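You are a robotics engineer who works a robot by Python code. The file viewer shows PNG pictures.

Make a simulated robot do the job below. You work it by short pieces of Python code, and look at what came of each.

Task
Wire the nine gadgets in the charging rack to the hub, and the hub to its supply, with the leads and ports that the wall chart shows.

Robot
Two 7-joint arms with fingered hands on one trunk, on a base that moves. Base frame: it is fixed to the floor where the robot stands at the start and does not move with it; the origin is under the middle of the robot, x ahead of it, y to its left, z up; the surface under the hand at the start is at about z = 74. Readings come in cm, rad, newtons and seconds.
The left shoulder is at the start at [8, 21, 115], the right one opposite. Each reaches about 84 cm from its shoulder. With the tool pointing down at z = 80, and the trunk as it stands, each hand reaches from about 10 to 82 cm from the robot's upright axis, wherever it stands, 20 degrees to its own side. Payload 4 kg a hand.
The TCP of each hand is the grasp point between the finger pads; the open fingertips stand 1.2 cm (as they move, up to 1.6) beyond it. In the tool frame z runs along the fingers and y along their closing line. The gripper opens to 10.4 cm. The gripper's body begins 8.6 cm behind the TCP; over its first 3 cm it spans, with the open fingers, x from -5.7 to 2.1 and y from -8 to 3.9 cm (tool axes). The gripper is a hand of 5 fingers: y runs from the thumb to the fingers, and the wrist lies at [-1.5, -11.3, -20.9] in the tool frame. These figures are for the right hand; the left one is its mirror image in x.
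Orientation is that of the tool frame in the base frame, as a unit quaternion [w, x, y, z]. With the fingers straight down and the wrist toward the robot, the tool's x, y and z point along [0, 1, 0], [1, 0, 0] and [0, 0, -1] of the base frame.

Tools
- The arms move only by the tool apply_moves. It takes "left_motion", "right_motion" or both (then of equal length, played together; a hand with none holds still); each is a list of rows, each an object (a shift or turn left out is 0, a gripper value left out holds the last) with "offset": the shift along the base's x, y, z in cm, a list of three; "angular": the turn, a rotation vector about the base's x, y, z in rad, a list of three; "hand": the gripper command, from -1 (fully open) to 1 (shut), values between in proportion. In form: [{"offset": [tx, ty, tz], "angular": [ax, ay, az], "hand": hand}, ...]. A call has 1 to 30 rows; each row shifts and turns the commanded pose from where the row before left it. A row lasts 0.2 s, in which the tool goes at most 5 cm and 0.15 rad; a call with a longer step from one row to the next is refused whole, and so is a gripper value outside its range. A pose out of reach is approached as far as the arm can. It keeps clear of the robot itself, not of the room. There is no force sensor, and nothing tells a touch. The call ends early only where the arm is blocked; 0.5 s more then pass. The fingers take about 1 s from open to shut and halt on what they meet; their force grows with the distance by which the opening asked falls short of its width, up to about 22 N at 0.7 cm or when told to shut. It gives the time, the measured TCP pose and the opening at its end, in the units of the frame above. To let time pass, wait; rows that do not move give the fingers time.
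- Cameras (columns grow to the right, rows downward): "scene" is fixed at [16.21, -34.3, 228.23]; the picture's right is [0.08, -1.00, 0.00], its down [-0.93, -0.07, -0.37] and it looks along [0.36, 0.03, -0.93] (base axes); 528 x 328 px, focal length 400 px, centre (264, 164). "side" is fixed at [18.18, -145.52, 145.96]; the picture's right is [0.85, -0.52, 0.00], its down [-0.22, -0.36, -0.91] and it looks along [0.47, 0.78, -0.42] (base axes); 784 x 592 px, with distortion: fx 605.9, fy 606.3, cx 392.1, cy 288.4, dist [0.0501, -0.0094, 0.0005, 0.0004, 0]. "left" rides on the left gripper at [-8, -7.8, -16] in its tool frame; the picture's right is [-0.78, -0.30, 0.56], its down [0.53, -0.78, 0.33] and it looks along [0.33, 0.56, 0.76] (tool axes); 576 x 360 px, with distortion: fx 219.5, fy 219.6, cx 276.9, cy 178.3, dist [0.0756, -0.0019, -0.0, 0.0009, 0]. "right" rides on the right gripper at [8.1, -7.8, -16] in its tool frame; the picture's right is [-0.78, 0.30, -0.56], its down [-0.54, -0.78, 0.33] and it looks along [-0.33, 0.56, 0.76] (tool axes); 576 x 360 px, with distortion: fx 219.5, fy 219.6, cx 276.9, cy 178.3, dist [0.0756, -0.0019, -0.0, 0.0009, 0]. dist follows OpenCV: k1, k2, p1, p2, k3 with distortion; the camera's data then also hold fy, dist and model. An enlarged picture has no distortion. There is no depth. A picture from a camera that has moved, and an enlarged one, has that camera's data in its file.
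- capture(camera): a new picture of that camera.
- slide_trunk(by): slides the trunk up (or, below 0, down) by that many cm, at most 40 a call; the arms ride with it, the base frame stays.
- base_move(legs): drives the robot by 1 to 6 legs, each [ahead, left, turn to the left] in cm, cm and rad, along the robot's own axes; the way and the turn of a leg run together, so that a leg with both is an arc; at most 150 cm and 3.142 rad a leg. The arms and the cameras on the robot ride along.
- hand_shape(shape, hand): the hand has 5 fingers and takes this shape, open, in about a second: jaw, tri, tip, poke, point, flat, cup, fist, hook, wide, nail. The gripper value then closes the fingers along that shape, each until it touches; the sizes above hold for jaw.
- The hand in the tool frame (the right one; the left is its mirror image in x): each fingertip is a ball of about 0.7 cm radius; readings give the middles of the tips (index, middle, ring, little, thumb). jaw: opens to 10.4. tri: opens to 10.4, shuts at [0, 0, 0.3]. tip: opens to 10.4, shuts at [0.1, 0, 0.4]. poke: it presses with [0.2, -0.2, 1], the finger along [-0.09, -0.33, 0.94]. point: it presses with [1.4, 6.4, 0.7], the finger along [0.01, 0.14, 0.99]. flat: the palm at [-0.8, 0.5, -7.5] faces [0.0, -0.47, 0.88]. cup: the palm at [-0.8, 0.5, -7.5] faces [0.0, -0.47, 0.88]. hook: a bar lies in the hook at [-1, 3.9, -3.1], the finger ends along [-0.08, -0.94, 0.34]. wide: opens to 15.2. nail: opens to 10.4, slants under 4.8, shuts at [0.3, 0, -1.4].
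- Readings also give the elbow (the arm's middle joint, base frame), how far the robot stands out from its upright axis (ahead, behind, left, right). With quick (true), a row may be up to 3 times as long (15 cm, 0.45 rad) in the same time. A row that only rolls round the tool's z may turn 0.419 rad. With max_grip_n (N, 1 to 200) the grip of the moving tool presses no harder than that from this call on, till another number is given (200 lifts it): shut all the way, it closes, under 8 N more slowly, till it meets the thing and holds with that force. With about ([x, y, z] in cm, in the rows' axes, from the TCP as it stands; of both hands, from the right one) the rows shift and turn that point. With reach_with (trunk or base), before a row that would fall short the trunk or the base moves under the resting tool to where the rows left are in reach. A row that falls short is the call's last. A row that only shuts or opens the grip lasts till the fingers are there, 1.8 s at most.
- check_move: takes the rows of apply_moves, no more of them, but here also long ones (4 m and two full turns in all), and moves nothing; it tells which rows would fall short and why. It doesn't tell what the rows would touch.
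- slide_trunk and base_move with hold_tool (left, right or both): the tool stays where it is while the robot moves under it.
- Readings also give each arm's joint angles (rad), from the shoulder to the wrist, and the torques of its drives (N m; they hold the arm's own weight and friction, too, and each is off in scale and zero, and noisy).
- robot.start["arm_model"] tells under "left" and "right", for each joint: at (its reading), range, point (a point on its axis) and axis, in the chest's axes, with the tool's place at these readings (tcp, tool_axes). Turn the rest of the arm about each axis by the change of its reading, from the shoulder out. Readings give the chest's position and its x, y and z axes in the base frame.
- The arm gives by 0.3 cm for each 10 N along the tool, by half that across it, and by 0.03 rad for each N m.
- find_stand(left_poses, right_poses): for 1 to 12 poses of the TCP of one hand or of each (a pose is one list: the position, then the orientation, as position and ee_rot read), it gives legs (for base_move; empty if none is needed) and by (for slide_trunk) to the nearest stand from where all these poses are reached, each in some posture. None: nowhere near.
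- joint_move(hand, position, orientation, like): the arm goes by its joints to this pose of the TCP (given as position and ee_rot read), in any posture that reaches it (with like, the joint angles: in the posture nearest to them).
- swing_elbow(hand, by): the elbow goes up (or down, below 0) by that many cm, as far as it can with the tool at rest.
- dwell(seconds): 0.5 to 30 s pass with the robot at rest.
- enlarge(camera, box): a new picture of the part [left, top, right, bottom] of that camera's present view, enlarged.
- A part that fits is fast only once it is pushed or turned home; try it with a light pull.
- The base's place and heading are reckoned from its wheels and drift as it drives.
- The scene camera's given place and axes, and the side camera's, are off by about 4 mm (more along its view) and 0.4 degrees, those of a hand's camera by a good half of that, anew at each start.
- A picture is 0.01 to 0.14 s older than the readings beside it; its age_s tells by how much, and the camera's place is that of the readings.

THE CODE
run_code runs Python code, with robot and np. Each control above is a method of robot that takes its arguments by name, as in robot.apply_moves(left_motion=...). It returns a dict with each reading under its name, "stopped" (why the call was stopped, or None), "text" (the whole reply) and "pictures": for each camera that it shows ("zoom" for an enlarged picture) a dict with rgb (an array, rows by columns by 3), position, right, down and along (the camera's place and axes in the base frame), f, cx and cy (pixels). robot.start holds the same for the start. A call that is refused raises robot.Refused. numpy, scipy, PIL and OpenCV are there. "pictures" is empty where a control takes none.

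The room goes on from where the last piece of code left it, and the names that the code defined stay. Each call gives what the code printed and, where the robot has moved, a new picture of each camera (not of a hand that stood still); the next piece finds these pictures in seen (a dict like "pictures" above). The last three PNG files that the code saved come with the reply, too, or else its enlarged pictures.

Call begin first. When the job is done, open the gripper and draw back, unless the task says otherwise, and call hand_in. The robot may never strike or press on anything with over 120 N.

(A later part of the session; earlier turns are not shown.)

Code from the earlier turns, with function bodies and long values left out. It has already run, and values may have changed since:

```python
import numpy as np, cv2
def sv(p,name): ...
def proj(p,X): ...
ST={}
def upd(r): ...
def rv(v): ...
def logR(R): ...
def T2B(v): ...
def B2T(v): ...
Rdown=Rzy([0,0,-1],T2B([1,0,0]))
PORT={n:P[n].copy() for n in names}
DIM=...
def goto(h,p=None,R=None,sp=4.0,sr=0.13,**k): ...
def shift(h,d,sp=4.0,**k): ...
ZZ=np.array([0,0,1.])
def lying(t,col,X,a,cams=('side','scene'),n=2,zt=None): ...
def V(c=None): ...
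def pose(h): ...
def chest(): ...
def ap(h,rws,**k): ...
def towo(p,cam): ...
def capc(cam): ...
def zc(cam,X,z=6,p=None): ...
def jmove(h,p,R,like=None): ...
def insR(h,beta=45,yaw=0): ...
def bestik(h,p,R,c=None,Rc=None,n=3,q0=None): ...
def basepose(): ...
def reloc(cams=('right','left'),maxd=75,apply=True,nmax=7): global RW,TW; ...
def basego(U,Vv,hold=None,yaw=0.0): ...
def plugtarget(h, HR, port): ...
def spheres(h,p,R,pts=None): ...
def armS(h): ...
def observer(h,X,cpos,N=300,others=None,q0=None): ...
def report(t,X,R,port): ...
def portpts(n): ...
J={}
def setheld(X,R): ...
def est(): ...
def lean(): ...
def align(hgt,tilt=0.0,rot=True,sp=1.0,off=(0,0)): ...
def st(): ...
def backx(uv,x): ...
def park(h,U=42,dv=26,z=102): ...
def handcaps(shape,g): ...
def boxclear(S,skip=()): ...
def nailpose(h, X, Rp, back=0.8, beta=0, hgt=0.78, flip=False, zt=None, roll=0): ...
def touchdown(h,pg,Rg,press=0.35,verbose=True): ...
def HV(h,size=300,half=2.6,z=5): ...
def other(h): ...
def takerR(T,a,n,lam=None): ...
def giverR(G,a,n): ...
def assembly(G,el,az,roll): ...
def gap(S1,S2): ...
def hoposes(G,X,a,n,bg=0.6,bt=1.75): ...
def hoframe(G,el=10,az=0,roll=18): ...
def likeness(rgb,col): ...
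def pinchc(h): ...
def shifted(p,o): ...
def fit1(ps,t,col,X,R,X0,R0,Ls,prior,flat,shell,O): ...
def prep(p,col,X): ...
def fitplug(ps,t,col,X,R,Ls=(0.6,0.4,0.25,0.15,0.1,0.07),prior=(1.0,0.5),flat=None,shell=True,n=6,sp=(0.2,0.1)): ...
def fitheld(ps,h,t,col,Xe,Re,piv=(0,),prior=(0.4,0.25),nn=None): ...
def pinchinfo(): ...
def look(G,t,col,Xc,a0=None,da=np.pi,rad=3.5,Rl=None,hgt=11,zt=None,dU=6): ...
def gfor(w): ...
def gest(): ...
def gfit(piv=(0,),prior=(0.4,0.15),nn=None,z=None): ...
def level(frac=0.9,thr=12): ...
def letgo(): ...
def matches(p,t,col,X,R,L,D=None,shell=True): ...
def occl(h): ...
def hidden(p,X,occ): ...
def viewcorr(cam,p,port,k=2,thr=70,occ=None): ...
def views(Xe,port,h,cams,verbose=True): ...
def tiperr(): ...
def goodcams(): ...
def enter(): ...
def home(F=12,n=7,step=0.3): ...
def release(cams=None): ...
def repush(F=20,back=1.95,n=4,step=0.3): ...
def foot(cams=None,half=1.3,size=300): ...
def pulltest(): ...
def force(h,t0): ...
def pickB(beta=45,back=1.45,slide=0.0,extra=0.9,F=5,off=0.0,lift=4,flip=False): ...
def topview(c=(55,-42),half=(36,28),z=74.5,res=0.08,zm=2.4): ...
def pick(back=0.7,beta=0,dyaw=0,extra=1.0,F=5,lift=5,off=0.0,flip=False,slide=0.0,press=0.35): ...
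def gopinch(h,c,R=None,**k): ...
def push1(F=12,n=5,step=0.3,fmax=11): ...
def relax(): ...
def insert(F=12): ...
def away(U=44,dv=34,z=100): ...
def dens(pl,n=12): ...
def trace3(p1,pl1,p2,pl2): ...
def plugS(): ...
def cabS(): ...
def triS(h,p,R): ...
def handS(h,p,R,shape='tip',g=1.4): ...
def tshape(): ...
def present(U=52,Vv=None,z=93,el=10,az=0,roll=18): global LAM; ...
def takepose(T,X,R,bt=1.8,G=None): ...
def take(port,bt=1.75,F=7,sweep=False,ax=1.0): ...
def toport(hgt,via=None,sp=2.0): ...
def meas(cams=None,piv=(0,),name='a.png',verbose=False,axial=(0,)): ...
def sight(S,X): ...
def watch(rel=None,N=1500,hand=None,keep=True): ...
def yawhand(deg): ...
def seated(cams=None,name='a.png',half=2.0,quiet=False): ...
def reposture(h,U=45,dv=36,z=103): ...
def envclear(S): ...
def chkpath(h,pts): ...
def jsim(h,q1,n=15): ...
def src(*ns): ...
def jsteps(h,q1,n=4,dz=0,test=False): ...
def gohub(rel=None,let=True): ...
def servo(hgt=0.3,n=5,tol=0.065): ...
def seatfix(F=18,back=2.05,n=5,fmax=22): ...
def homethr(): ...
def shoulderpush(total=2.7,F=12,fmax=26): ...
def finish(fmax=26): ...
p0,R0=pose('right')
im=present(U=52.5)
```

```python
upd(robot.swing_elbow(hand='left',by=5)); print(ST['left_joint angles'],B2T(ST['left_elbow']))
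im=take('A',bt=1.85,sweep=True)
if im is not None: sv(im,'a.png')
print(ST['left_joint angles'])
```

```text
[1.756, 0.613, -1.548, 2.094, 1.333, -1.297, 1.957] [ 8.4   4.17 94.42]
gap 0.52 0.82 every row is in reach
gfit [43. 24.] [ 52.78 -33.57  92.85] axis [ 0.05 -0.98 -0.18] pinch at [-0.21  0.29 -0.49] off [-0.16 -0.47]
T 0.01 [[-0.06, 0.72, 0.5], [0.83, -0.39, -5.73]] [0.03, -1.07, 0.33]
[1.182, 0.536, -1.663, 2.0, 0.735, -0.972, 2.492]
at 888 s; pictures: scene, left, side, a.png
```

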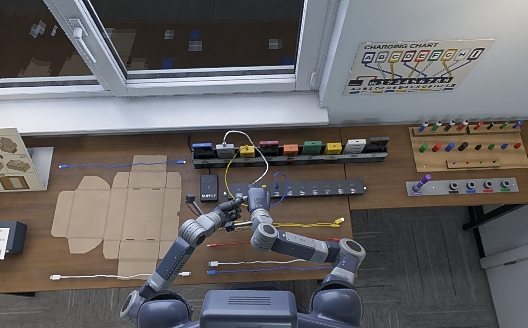

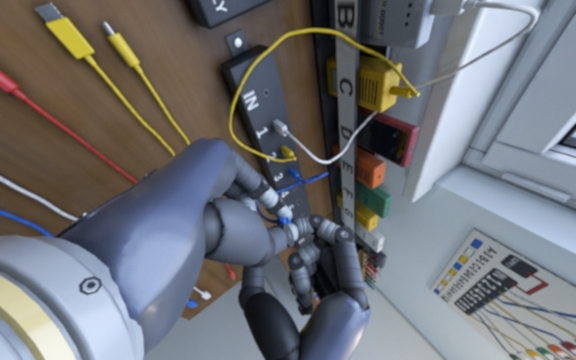

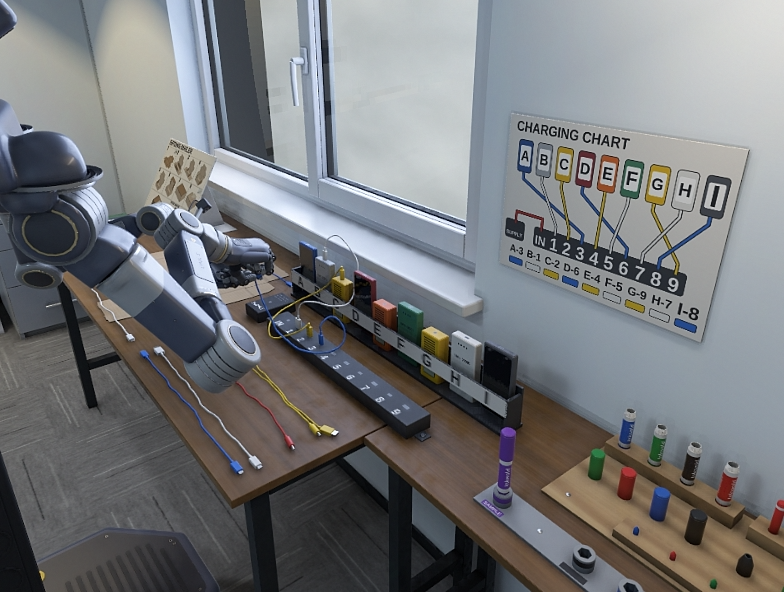

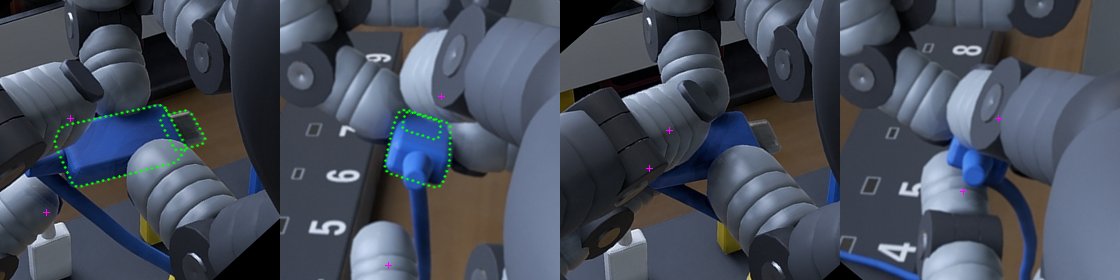

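```python
letgo(); print(ST['left_joint angles'])
p0,R0=pose('left'); Ri=takerR('left',-ZZ,T2B([-1,0,0]))
pm=T2B([56,-24,99]); Rm=rv(logR(Ri@R0.T)*0.5)@R0
print(chkpath('left',[(pm,Rm),(T2B([64,-15,101]),Ri)]))
goto('left',pm,Rm,sp=2,sr=0.1); print(ST['left_joint angles'])
if toport(8,via=[-10,0,0]) and toport(2.5):
    print(ST['left_joint angles']); watch(rel=[-24,-20,10]); a=meas(piv=(-12,0,12),verbose=True); pinchinfo()
```

```text
T open 0.01
[1.183, 0.534, -1.667, 1.997, 0.735, -0.967, 2.491]
every row is in reach
[1.016, 1.124, -1.415, 1.887, 1.176, -1.052, 1.742]
[0.592, 1.326, -1.33, 0.976, 1.386, -0.881, 0.428]
sight [3.1 3.1 2.1]
watch cam at [-27.25 -17.62  11.82] [ 36.55 -70.74 108.25]
  left [('D', [-0.06, 0.0, -0.02], 198)]
  right [('D', [0.02, -0.09, 0.11], 141)]
[14. 97. 54.  2.] [] lean 24.5 tip-port [0.19 0.28 2.24] tilt(U,V) [2.  0.2] yaw -10.9
tips tool [-0.12, 0.54, 0.49] [0.15, -1.09, 0.31] in plug [ 0.28 -0.62 -2.11] [ 0.28  1.04 -2.22]
at 907 s; pictures: scene, right, left, side, a.png
```

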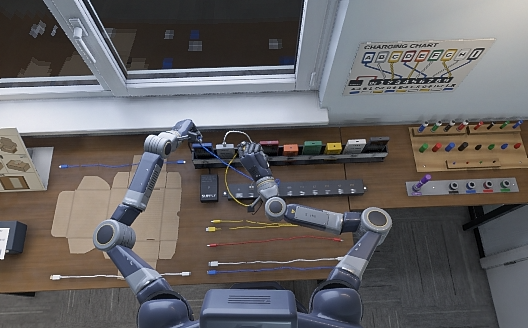

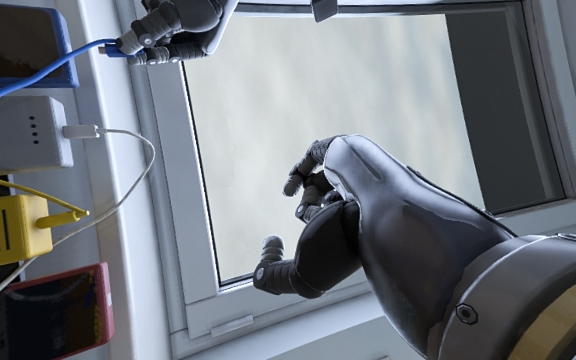

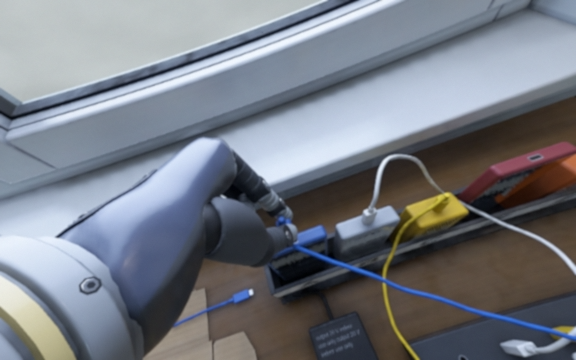

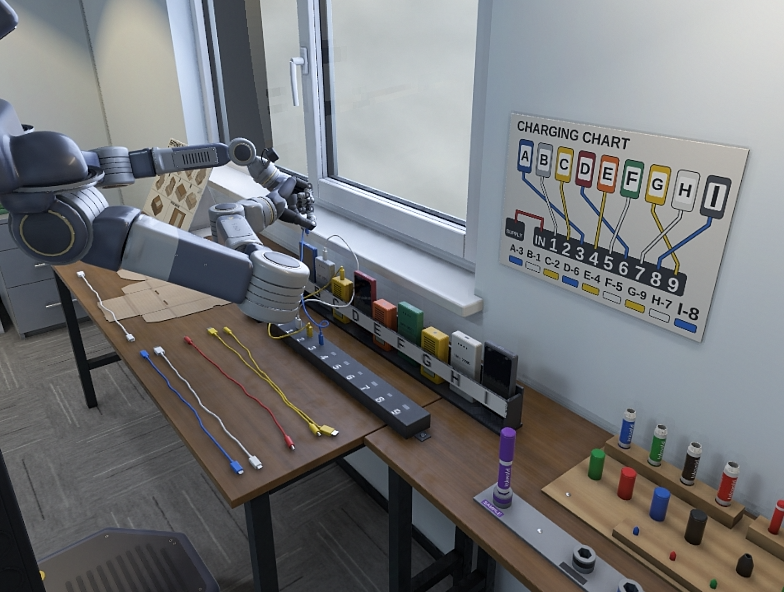

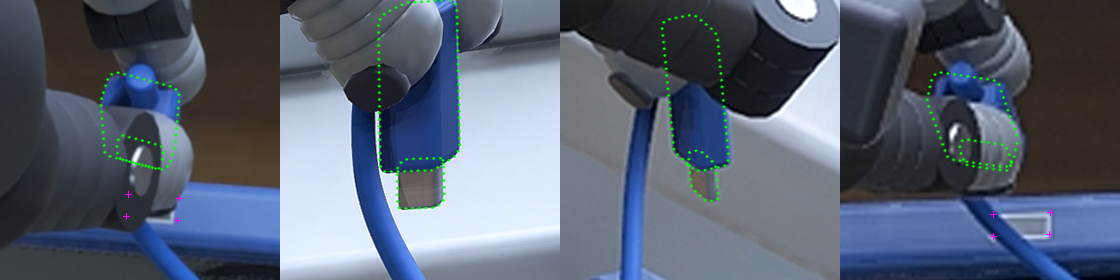

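```python
J['cams']=('left','right','side','scene'); align(0.7); a=meas(verbose=True,name=None); b=foot(half=1.5,size=373); sv(np.vstack([a,cv2.resize(b,(1120,373))]),'a.png')
```

```text
left []
  right [('A', [0.14, -0.14, 0.12], 117), ('D', [0.02, -0.09, 0.1], 142)]
[15. 91. 72.  3.] ['nocorr'] lean 25.1 tip-port [-0.2   0.04  0.89] tilt(U,V) [-1.4 -1. ] yaw -0.9
at 908 s; pictures: scene, left, side, a.png
```

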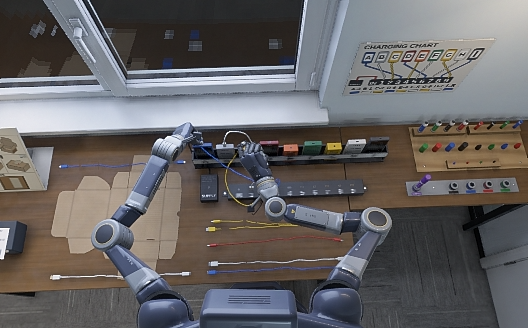

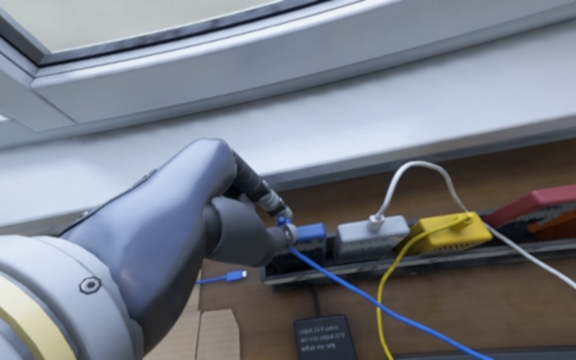

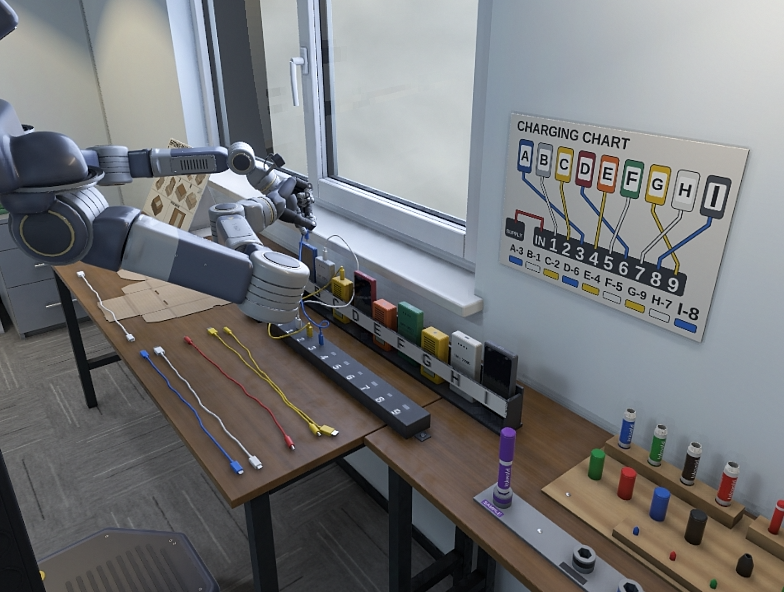

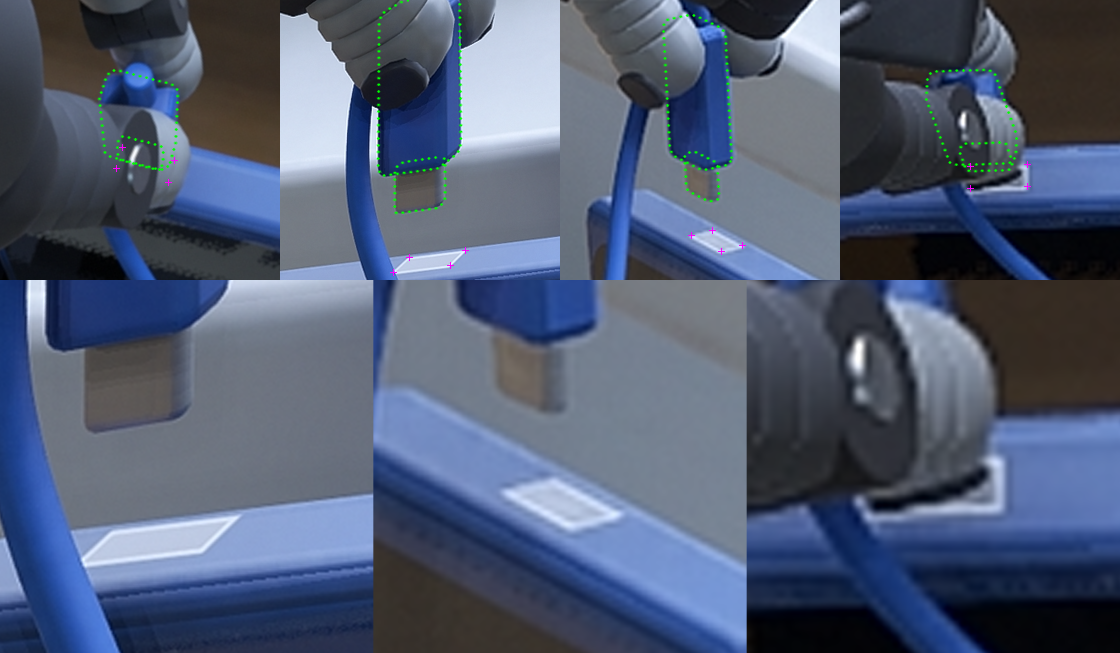

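```python
ok=insert(F=12)
```

```text
[10. 92. 75.] ['nocorr'] lean 25.0 tip-port [0.14 0.04 0.17] tilt(U,V) [-1.8 -0.9] yaw -0.3
[16. 92. 75.] ['nocorr'] lean 25.0 tip-port [0.01 0.04 0.3 ] tilt(U,V) [-2. -1.] yaw -0.7
[15. 74. 57.] ['nocorr'] lean 25.1 tip-port [-0.05 -0.19 -0.11] tilt(U,V) [-2.6 -1.4] yaw -1.3
insert False
at 910 s; pictures: scene, left, side, a.png
```

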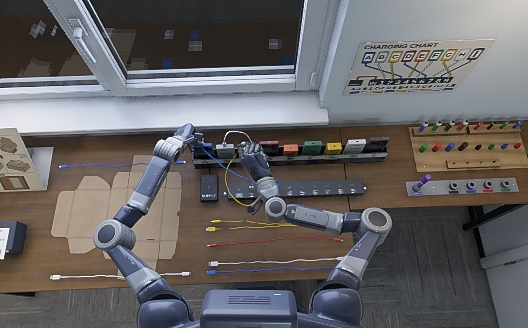

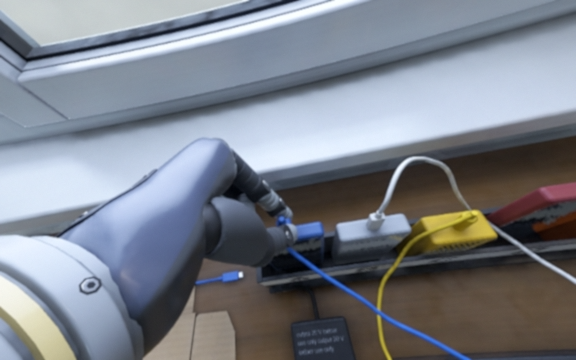

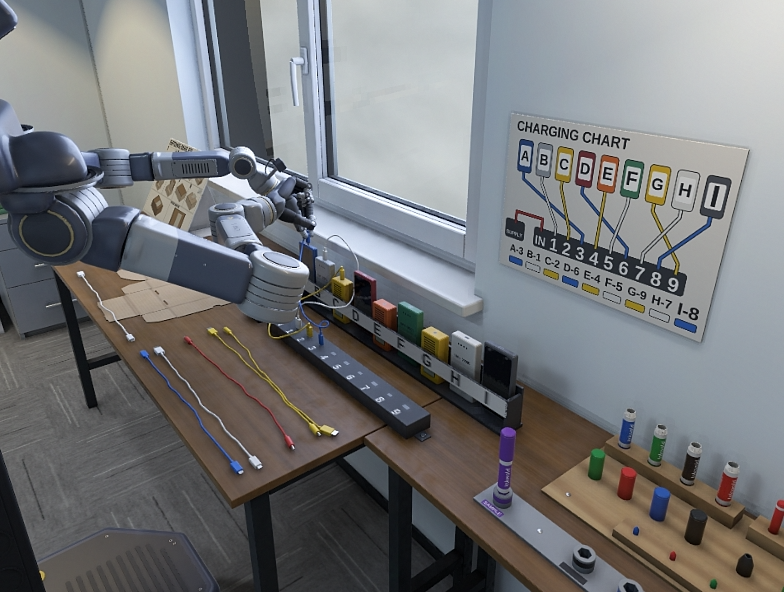

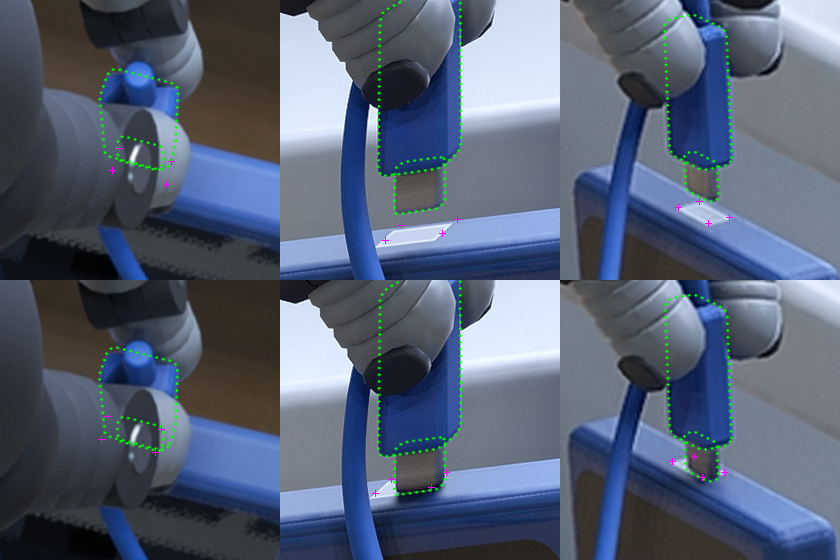

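```python
print(force('left',J['t0'])); shift('left',[0,0,0.6],sp=0.3)
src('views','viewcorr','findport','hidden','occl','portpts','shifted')
```

```text
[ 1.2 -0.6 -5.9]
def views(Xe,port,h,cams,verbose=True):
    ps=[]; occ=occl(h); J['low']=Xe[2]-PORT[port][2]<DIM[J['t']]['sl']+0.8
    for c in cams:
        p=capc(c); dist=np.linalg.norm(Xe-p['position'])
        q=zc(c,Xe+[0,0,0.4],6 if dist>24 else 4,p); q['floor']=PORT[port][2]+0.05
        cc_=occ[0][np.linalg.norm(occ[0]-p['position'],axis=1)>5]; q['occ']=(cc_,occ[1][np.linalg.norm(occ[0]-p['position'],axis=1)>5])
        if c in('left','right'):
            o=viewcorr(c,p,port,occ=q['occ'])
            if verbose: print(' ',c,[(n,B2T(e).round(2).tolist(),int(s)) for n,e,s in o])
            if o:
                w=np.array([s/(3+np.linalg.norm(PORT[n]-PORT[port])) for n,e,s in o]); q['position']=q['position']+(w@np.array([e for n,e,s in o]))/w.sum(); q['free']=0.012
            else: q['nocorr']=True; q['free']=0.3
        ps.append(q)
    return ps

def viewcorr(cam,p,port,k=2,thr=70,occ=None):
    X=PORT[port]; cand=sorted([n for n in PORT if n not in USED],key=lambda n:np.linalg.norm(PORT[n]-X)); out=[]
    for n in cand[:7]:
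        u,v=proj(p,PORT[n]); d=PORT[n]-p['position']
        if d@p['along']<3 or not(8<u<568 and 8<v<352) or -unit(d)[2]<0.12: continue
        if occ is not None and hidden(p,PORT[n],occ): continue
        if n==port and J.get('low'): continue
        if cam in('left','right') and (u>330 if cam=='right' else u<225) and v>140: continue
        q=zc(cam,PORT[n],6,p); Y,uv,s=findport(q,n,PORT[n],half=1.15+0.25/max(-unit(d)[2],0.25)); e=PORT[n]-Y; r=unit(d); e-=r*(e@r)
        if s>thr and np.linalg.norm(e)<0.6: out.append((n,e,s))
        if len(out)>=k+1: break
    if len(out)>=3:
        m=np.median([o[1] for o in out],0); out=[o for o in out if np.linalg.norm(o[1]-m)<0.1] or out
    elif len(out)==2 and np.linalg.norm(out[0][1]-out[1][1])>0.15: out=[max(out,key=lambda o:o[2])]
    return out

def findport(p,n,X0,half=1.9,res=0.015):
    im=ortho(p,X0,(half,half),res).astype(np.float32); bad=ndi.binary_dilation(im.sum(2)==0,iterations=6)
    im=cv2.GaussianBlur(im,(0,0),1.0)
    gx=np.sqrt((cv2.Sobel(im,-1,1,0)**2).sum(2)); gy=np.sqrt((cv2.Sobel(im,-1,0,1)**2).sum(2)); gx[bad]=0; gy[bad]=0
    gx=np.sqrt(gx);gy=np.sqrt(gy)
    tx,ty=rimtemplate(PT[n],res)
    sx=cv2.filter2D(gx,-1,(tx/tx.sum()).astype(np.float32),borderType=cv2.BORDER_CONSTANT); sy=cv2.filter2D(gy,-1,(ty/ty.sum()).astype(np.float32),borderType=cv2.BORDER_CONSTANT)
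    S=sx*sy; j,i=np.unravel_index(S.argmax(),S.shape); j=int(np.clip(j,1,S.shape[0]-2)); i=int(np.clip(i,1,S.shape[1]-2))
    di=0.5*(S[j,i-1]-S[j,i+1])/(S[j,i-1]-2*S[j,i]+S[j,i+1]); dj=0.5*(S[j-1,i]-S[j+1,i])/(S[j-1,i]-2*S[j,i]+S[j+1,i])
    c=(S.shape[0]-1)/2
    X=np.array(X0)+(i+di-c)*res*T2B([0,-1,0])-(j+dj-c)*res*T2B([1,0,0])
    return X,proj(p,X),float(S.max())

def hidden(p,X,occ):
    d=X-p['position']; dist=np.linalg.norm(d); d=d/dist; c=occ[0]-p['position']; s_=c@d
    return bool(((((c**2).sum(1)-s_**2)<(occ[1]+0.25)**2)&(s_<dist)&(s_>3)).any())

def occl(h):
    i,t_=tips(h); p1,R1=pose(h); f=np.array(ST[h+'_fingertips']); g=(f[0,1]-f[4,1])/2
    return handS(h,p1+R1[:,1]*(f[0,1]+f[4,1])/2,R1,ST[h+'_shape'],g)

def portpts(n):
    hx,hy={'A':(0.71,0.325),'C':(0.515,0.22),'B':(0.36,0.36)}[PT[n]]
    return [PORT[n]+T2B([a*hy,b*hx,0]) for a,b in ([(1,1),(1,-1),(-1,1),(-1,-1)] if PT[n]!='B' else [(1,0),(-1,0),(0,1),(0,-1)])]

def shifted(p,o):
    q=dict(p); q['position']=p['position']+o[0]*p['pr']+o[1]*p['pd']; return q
at 911 s; pictures: scene, side
```

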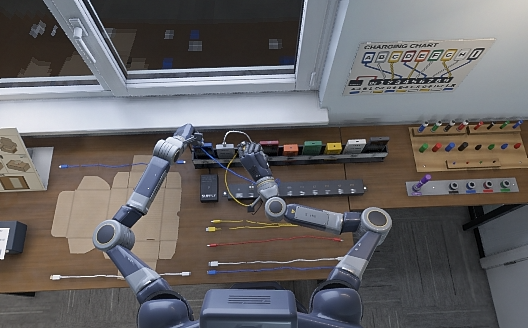

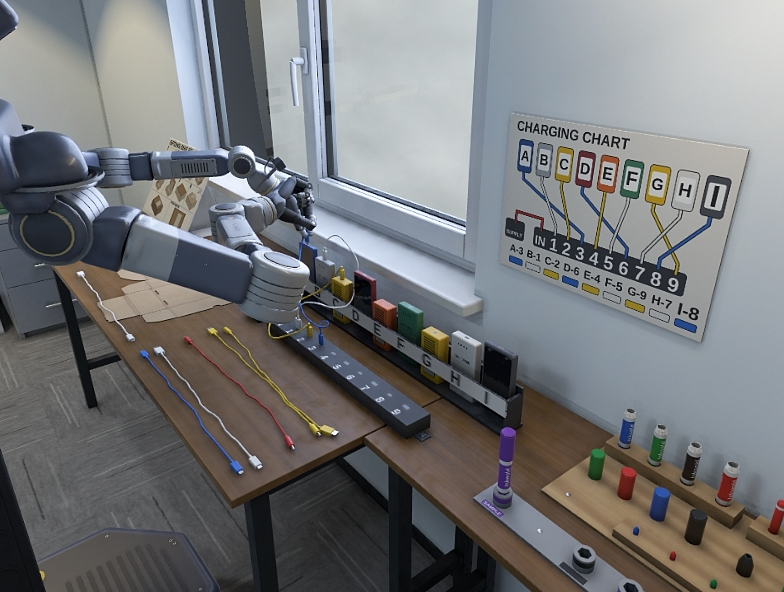

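```python
VC={}
def views(Xe,port,h,cams,verbose=True):
    ps=[]; occ=occl(h); J['low']=Xe[2]-PORT[port][2]<DIM[J['t']]['sl']+0.65
    for c in cams:
        p=capc(c); dist=np.linalg.norm(Xe-p['position'])
        q=zc(c,Xe+[0,0,0.4],6 if dist>24 else 4,p); q['floor']=PORT[port][2]+0.05
        cc_=occ[0][np.linalg.norm(occ[0]-p['position'],axis=1)>5]; q['occ']=(cc_,occ[1][np.linalg.norm(occ[0]-p['position'],axis=1)>5])
        if c in('left','right'):
            o=viewcorr(c,p,port,occ=q['occ'])
            if verbose: print(' ',c,[(n,B2T(e).round(2).tolist(),int(s)) for n,e,s in o])
            own=[e for n,e,s in o if n==port]; vc=VC.get((c,port))
            if vc is not None and (np.linalg.norm(vc['pos']-p['position'])>0.6 or c==h): vc=None
            if own and c!=h:
                VC[(c,port)]={'pos':p['position'].copy(),'e':own[0],'d':{n:own[0]-e for n,e,s in o if n!=port}}; q['position']=q['position']+own[0]; q['free']=0.012
            elif vc is not None:
                es=[e+vc['d'][n] for n,e,s in o if n in vc['d']]
                q['position']=q['position']+(np.mean(es,0) if es else vc['e']); q['free']=0.012 if es else 0.04
            elif o:
                w=np.array([s/(3+np.linalg.norm(PORT[n]-PORT[port])) for n,e,s in o]); q['position']=q['position']+(w@np.array([e for n,e,s in o]))/w.sum(); q['free']=0.012 if c!=h else 0.04
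            else: q['nocorr']=True; q['free']=0.3
        ps.append(q)
    return ps
shift('left',[0,0,0.7],sp=0.4); a=meas(verbose=True); print(VC.keys())
```

```text
left []
  right [('A', [0.05, 0.03, 0.17], 97), ('D', [0.07, 0.07, 0.11], 127)]
[15. 90. 72.] ['nocorr'] lean 25.0 tip-port [-0.16 -0.07  0.92] tilt(U,V) [-1.8 -0.2] yaw -0.7
dict_keys([('right', 'A')])
at 912 s; pictures: scene, left, side, a.png
```

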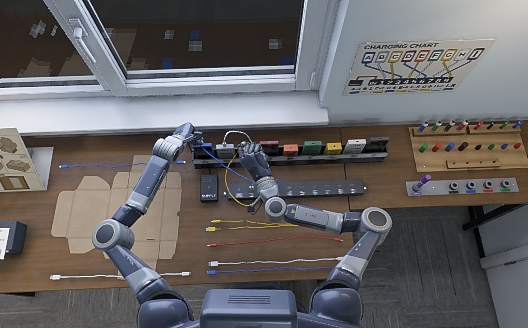

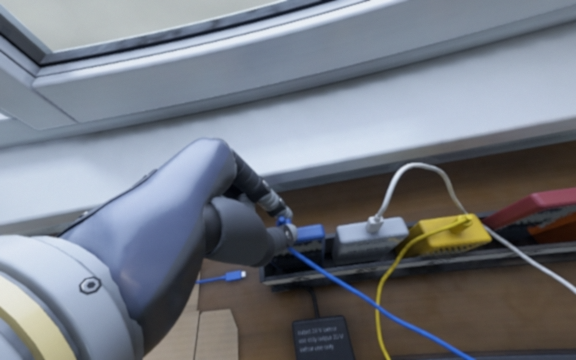

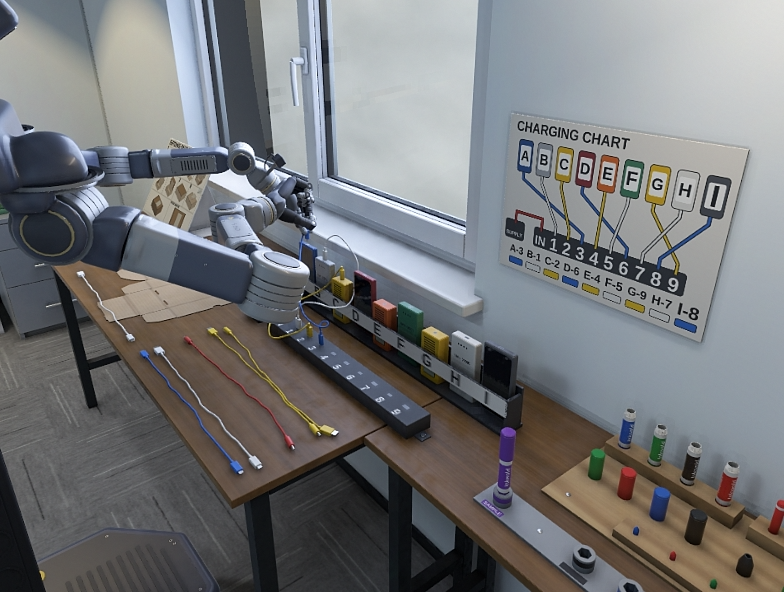

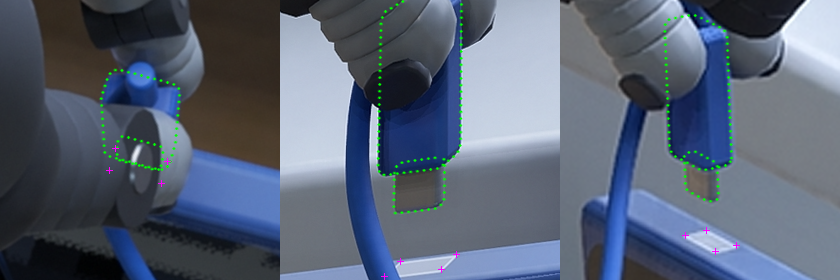

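```python
def flow(p0,p1,X):
    g0=cv2.cvtColor(p0['rgb'],cv2.COLOR_RGB2GRAY); g1=cv2.cvtColor(p1['rgb'],cv2.COLOR_RGB2GRAY); c=np.array(proj(p0,X))
    m=np.zeros(g0.shape,np.uint8); cv2.circle(m,(int(c[0]),int(c[1])),130,255,-1)
    f=cv2.goodFeaturesToTrack(g0,120,0.02,5,mask=m)
    if f is None: return None
    g,s,e=cv2.calcOpticalFlowPyrLK(g0,g1,f,None,winSize=(13,13),maxLevel=1); d=(g-f).reshape(-1,2)[s.ravel()>0]
    if len(d)<10: return None
    n=(np.linalg.norm(d[:,None]-d[None],axis=2)<0.15).sum(1); k=n.argmax()
    return d[np.linalg.norm(d-d[k],axis=1)<0.2].mean(0) if n[k]>=8 else None
AX3=lambda p:np.c_[p['right'],p['down'],p['along']]
def views(Xe,port,h,cams,verbose=True):
    ps=[]; occ=occl(h); J['low']=Xe[2]-PORT[port][2]<DIM[J['t']]['sl']+0.65
    for c in cams:
        p=capc(c); dist=np.linalg.norm(Xe-p['position'])
        q=zc(c,Xe+[0,0,0.4],6 if dist>24 else 4,p); q['floor']=PORT[port][2]+0.05
        cc_=occ[0][np.linalg.norm(occ[0]-p['position'],axis=1)>5]; q['occ']=(cc_,occ[1][np.linalg.norm(occ[0]-p['position'],axis=1)>5])
        if c in('left','right'):
            vc=VC.get((c,port)); d=None
            if vc is not None and c!=h and 'p' in vc and np.linalg.norm(vc['p']['position']-p['position'])<0.7: d=flow(vc['p'],p,PORT[port])
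            if d is not None and np.linalg.norm(d)<3 and (J['low'] or vc['s']>110):
                p0=vc['p']; Q=AX3(p0)@AX3(p).T
                for k in('right','down','along'): q[k]=Q@q[k]
                z=(PORT[port]-p0['position'])@p0['along']
                q['position']=p0['position']+vc['e']-(d[0]*p0['right']+d[1]*p0['down'])*z/p0['f']/1.04; q['free']=0.012
                if verbose: print(' ',c,'locked',d.round(2))
            else:
                o=viewcorr(c,p,port,occ=q['occ'])
                if verbose: print(' ',c,[(n,B2T(e).round(2).tolist(),int(s)) for n,e,s in o])
                own=[(e,s) for n,e,s in o if n==port]
                if own and c!=h:
                    VC[(c,port)]={'p':p,'e':own[0][0],'s':own[0][1]}; q['position']=q['position']+own[0][0]; q['free']=0.012
                elif o:
                    w=np.array([s/(3+np.linalg.norm(PORT[n]-PORT[port])) for n,e,s in o]); q['position']=q['position']+(w@np.array([e for n,e,s in o]))/w.sum()
                    q['free']=0.012 if min(np.linalg.norm(PORT[n]-PORT[port]) for n,e,s in o)<11 else 0.06
                else: q['nocorr']=True; q['free']=0.3
        ps.append(q)
    return ps
def enter():
    h=J['h']; e,tl=tiperr()
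    if e[2]>0.22:
        shift(h,T2B([-e[0]*0.7,-e[1]*0.7,0.13-e[2]]),sp=0.1); J['im']=meas(J['cams']); e,tl=tiperr()
        if np.abs(e[:2]).max()>0.08: shift(h,T2B([-e[0]*0.8,-e[1]*0.8,0.13-e[2]]),sp=0.1); J['im']=meas(J['cams']); e,tl=tiperr()
    shift(h,T2B([-e[0]*0.6,-e[1]*0.6,-e[2]-0.42]),sp=0.15); J['im']=meas(J['cams']); e,tl=tiperr()
    return bool(e[2]<-0.11 and np.abs(e[:2]).max()<0.14 and np.abs(tl).max()<8)
VC.clear(); a=meas(verbose=True,name=None); align(0.35,rot=False); b=meas(verbose=True,name=None); sv(np.vstack([a,b]),'a.png')
```

```text
left []
  right [('A', [0.05, 0.03, 0.17], 99), ('D', [0.07, 0.07, 0.11], 142)]
[16. 92. 72.] ['nocorr'] lean 25.0 tip-port [-0.16 -0.07  0.92] tilt(U,V) [-1.7 -0.3] yaw -0.6
  left []
  right locked [0.19 0.06]
[15. 93. 75.] ['nocorr'] lean 25.1 tip-port [0.06 0.03 0.33] tilt(U,V) [-1.8 -0.3] yaw -0.4
at 912 s; pictures: scene, left, side, a.png
```

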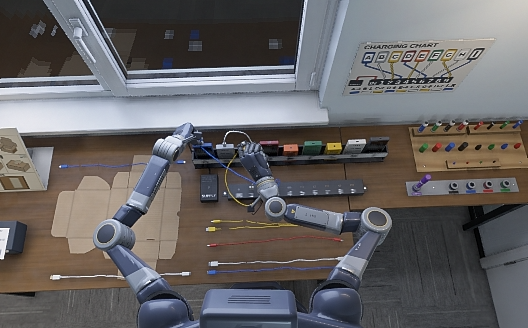

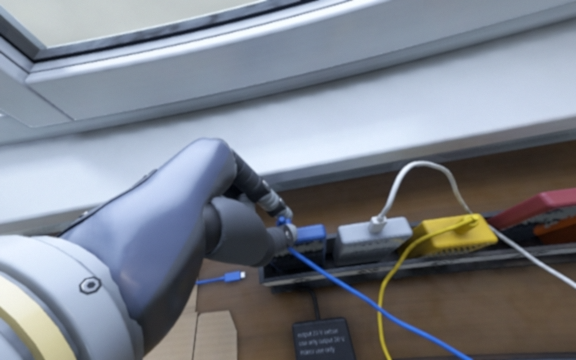

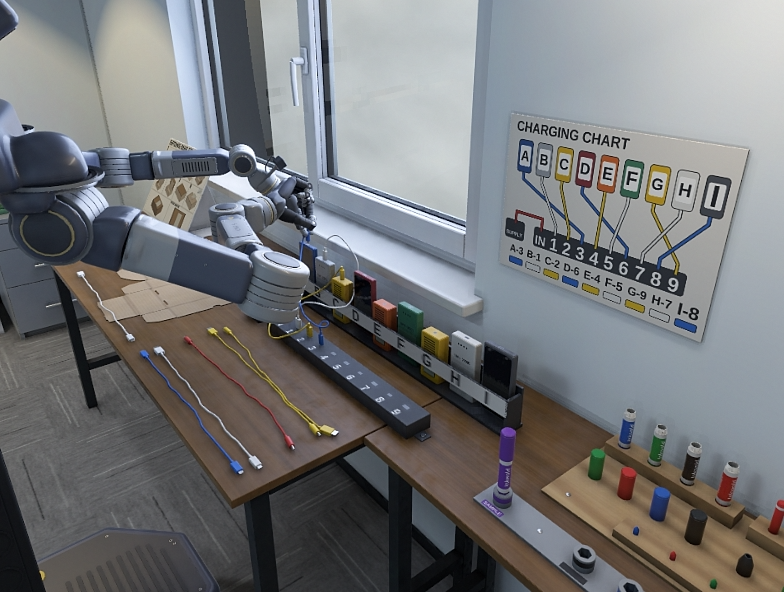

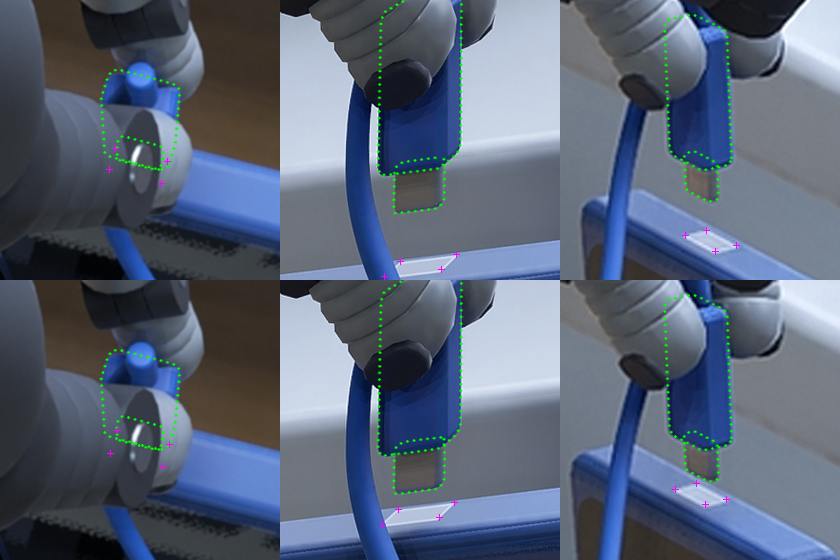

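```python
ok=insert(F=12)
```

```text
[16. 93. 75.] ['nocorr'] lean 25.1 tip-port [0.03 0.08 0.12] tilt(U,V) [-2.  -0.3] yaw -0.2
[15. 96. 74.] ['nocorr'] lean 25.0 tip-port [-0.04 -0.05  0.12] tilt(U,V) [-2.  -0.3] yaw -0.8
[16. 72. 56.] ['nocorr'] lean 25.2 tip-port [-0.06 -0.05 -0.11] tilt(U,V) [-1.7 -0.6] yaw -1.3
[16. 70. 52.] ['nocorr'] lean 25.2 tip-port [-0.07 -0.05 -0.18] tilt(U,V) [-2.7  1.1] yaw -0.7
   gap 0.47 f [ 2.1 -0.7 -6.8] pinch [ 0.06 -0.12 -2.13]
[16. 62. 44.] ['nocorr'] lean 25.3 tip-port [-0.02  0.07 -0.32] tilt(U,V) [-3.2  3. ] yaw -0.7
   gap 0.33 f [-1.6  0.9 -6.5] pinch [ 0.2  -0.02 -2.08]
[15. 54. 35.] ['nocorr'] lean 25.3 tip-port [-0.03  0.06 -0.41] tilt(U,V) [-0.6  3.6] yaw -1.7
   gap 0.24 f [-1.6  1.5 -9.8] pinch [ 0.14 -0.14 -2.02]
[14. 41. 35.] ['nocorr'] lean 25.3 tip-port [-0.04 -0.   -0.65] tilt(U,V) [0.3 0.4] yaw 0.1
   gap -0.0 f [  1.6  -0.1 -12.4] pinch [ 0.09 -0.19 -1.91]
seated: gap 0.01 [21. 50. 42.] tip-port [-0.01  0.03 -0.64] tilt(U,V) [ 0.2 -1. ] yaw 1.9
   push [(3, 0.05, [-11.0, -6.0]), (3, 0.05, [-15.0, -4.0]), (5, 0.06, [-15.0, -5.0]), (6, 0.07, [-16.0, -4.0]), (7, 0.08, [-14.0, -4.0]), (7, 0.1, [-11.0, -4.0]), (6, 0.08, [-10.0, -2.0])] pinch z 1.26
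seated: gap 0.11 [2. 0. 0.] tip-port [ 0.03  0.01 -0.54] tilt(U,V) [-0.8  1.8] yaw -0.0
   fix [(-1, 0.09, [-3.0, 2.0]), (0, 0.09, [-1.0, 2.0]), (0, 0.12, [-1.0, 1.0]), (0, 0.1, [-1.0, -1.0]), (0, 0.05, [-0.0, -1.0])]
seated: gap 0.14 [0. 9. 1.] tip-port [-0.   -0.04 -0.51] tilt(U,V) [-4.9  2.7] yaw -0.1
seated: gap -0.06 [0. 1. 1.] tip-port [-0.05  0.04 -0.71] tilt(U,V) [ 3.4 -3. ] yaw 0.4
insert True
at 966 s; pictures: scene, left, side, a.png
```

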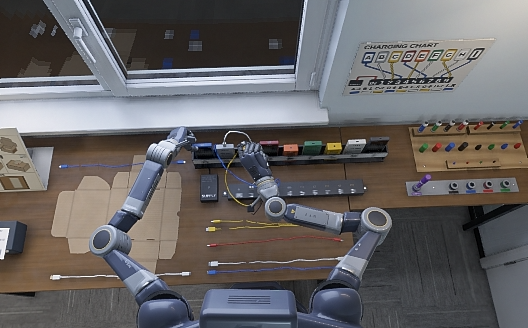

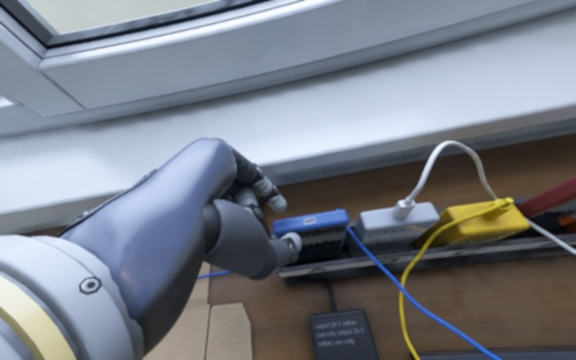

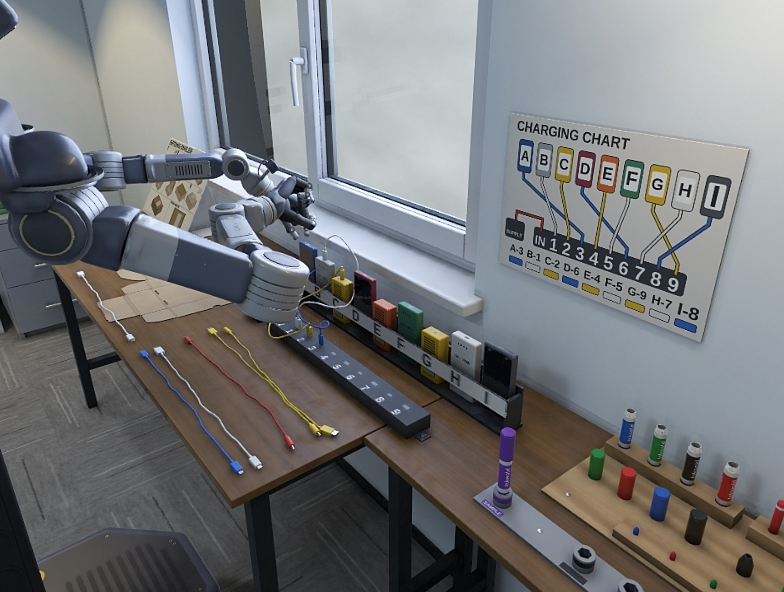

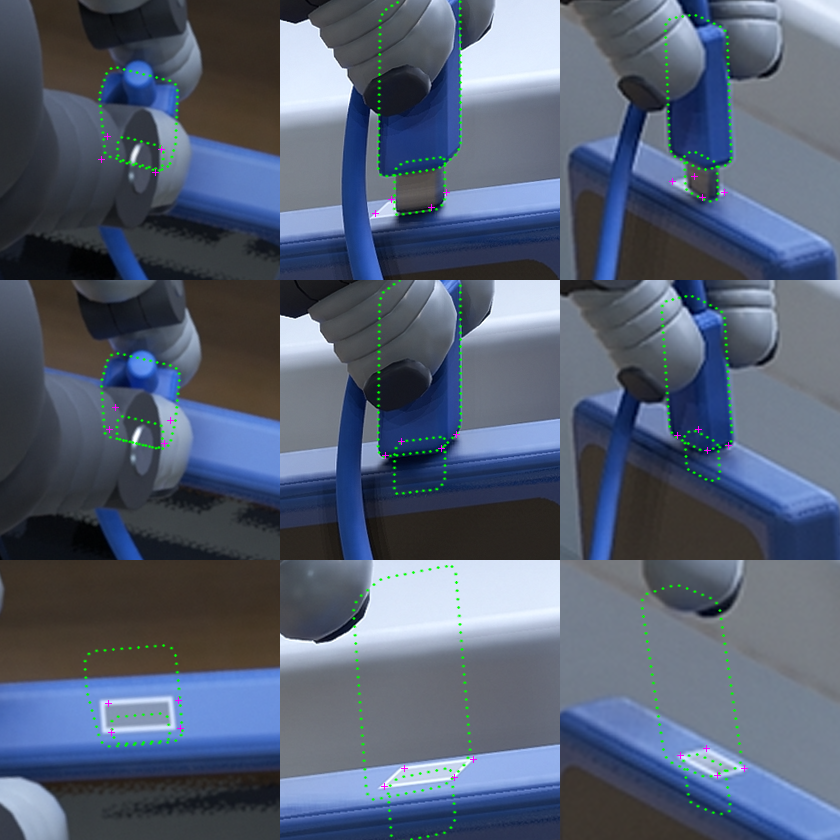

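```python
shift('left',T2B([-2,-4,6]),sp=2)
X=T2B([75.5,-20,82])
sv(zc('left',X,2.5),'a.png'); sv(zc('scene',X,6),'b.png'); sv(zc('side',X,6),'c.png')
```

```text
at 968 s; pictures: scene, left, side, a.png, b.png, c.png
```

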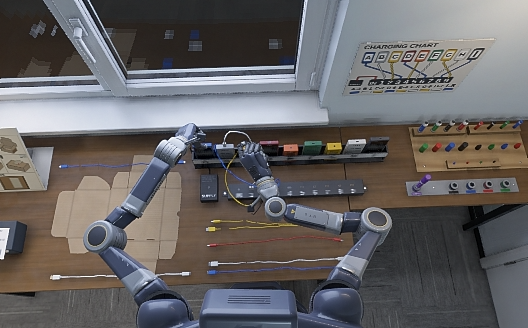

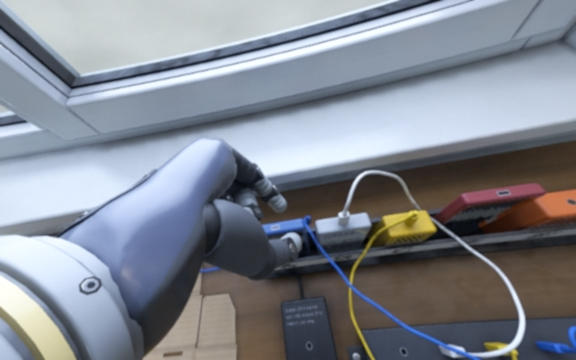

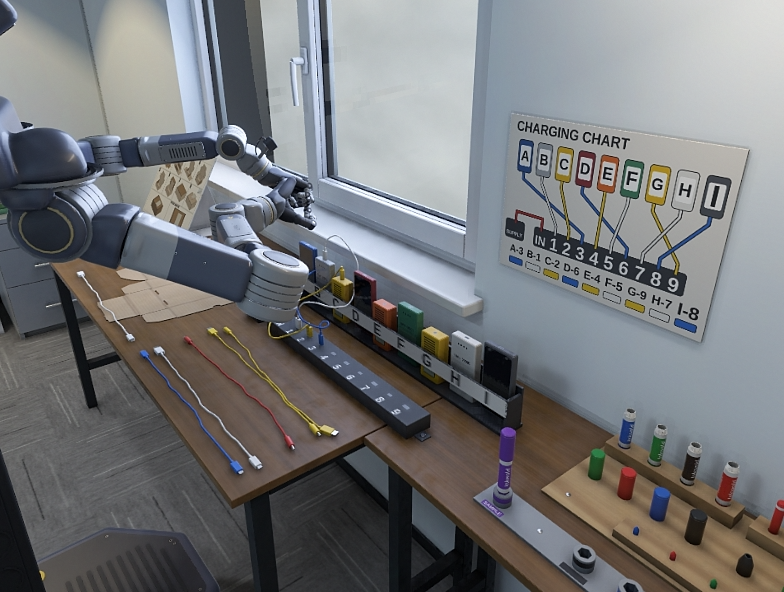

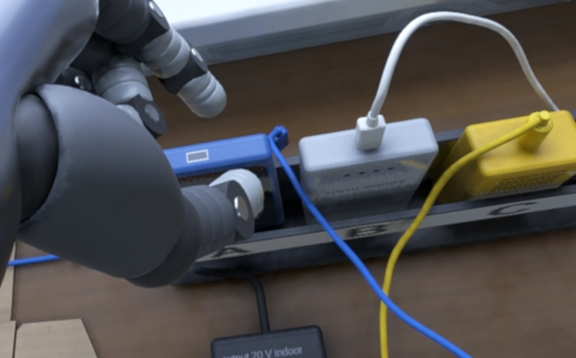

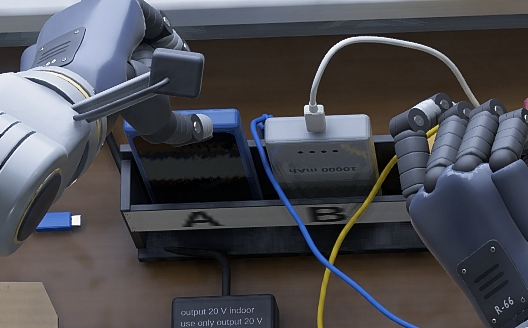

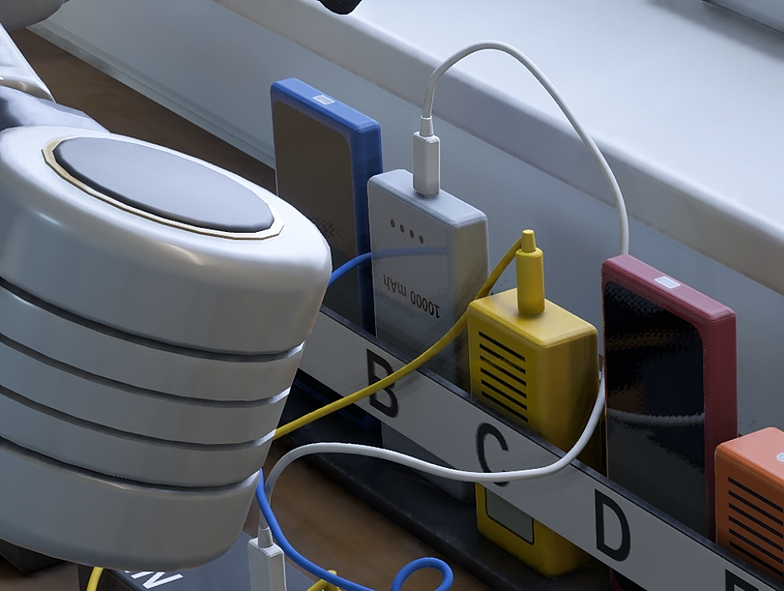

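```python
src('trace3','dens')
shift('right',T2B([-8,-4,3]),sp=3); p0,R0=pose('right'); goto('right',T2B([56,-40,100]),rv(T2B([0,-0.45,0]))@Rdown); print(ST['right_joint angles'])
shift('left',T2B([-6,2,2]),sp=2.5)
X=T2B([69,-24,83]); PA=zc('left',X,2); PB=zc('right',X,2); PS=zc('side',X,5); sv(PA,'a.png'); sv(PB,'b.png'); sv(PS,'c.png')
```

```text
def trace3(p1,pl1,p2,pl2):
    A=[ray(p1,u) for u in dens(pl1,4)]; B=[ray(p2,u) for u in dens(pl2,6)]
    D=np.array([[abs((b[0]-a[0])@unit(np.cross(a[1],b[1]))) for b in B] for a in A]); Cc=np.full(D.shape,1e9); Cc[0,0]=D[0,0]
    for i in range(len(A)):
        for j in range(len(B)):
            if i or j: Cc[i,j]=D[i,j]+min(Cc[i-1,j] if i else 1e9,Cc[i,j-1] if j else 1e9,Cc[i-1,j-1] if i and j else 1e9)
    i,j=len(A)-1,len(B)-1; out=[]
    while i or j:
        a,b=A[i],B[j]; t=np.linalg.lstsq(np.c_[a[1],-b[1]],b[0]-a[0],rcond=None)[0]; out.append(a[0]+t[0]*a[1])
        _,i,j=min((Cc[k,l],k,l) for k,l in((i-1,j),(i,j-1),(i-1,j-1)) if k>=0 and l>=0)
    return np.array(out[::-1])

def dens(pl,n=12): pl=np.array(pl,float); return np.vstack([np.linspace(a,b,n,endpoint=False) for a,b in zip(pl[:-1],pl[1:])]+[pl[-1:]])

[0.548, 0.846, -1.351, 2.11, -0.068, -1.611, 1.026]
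at 972 s; pictures: scene, right, left, side, a.png, b.png, c.png
```

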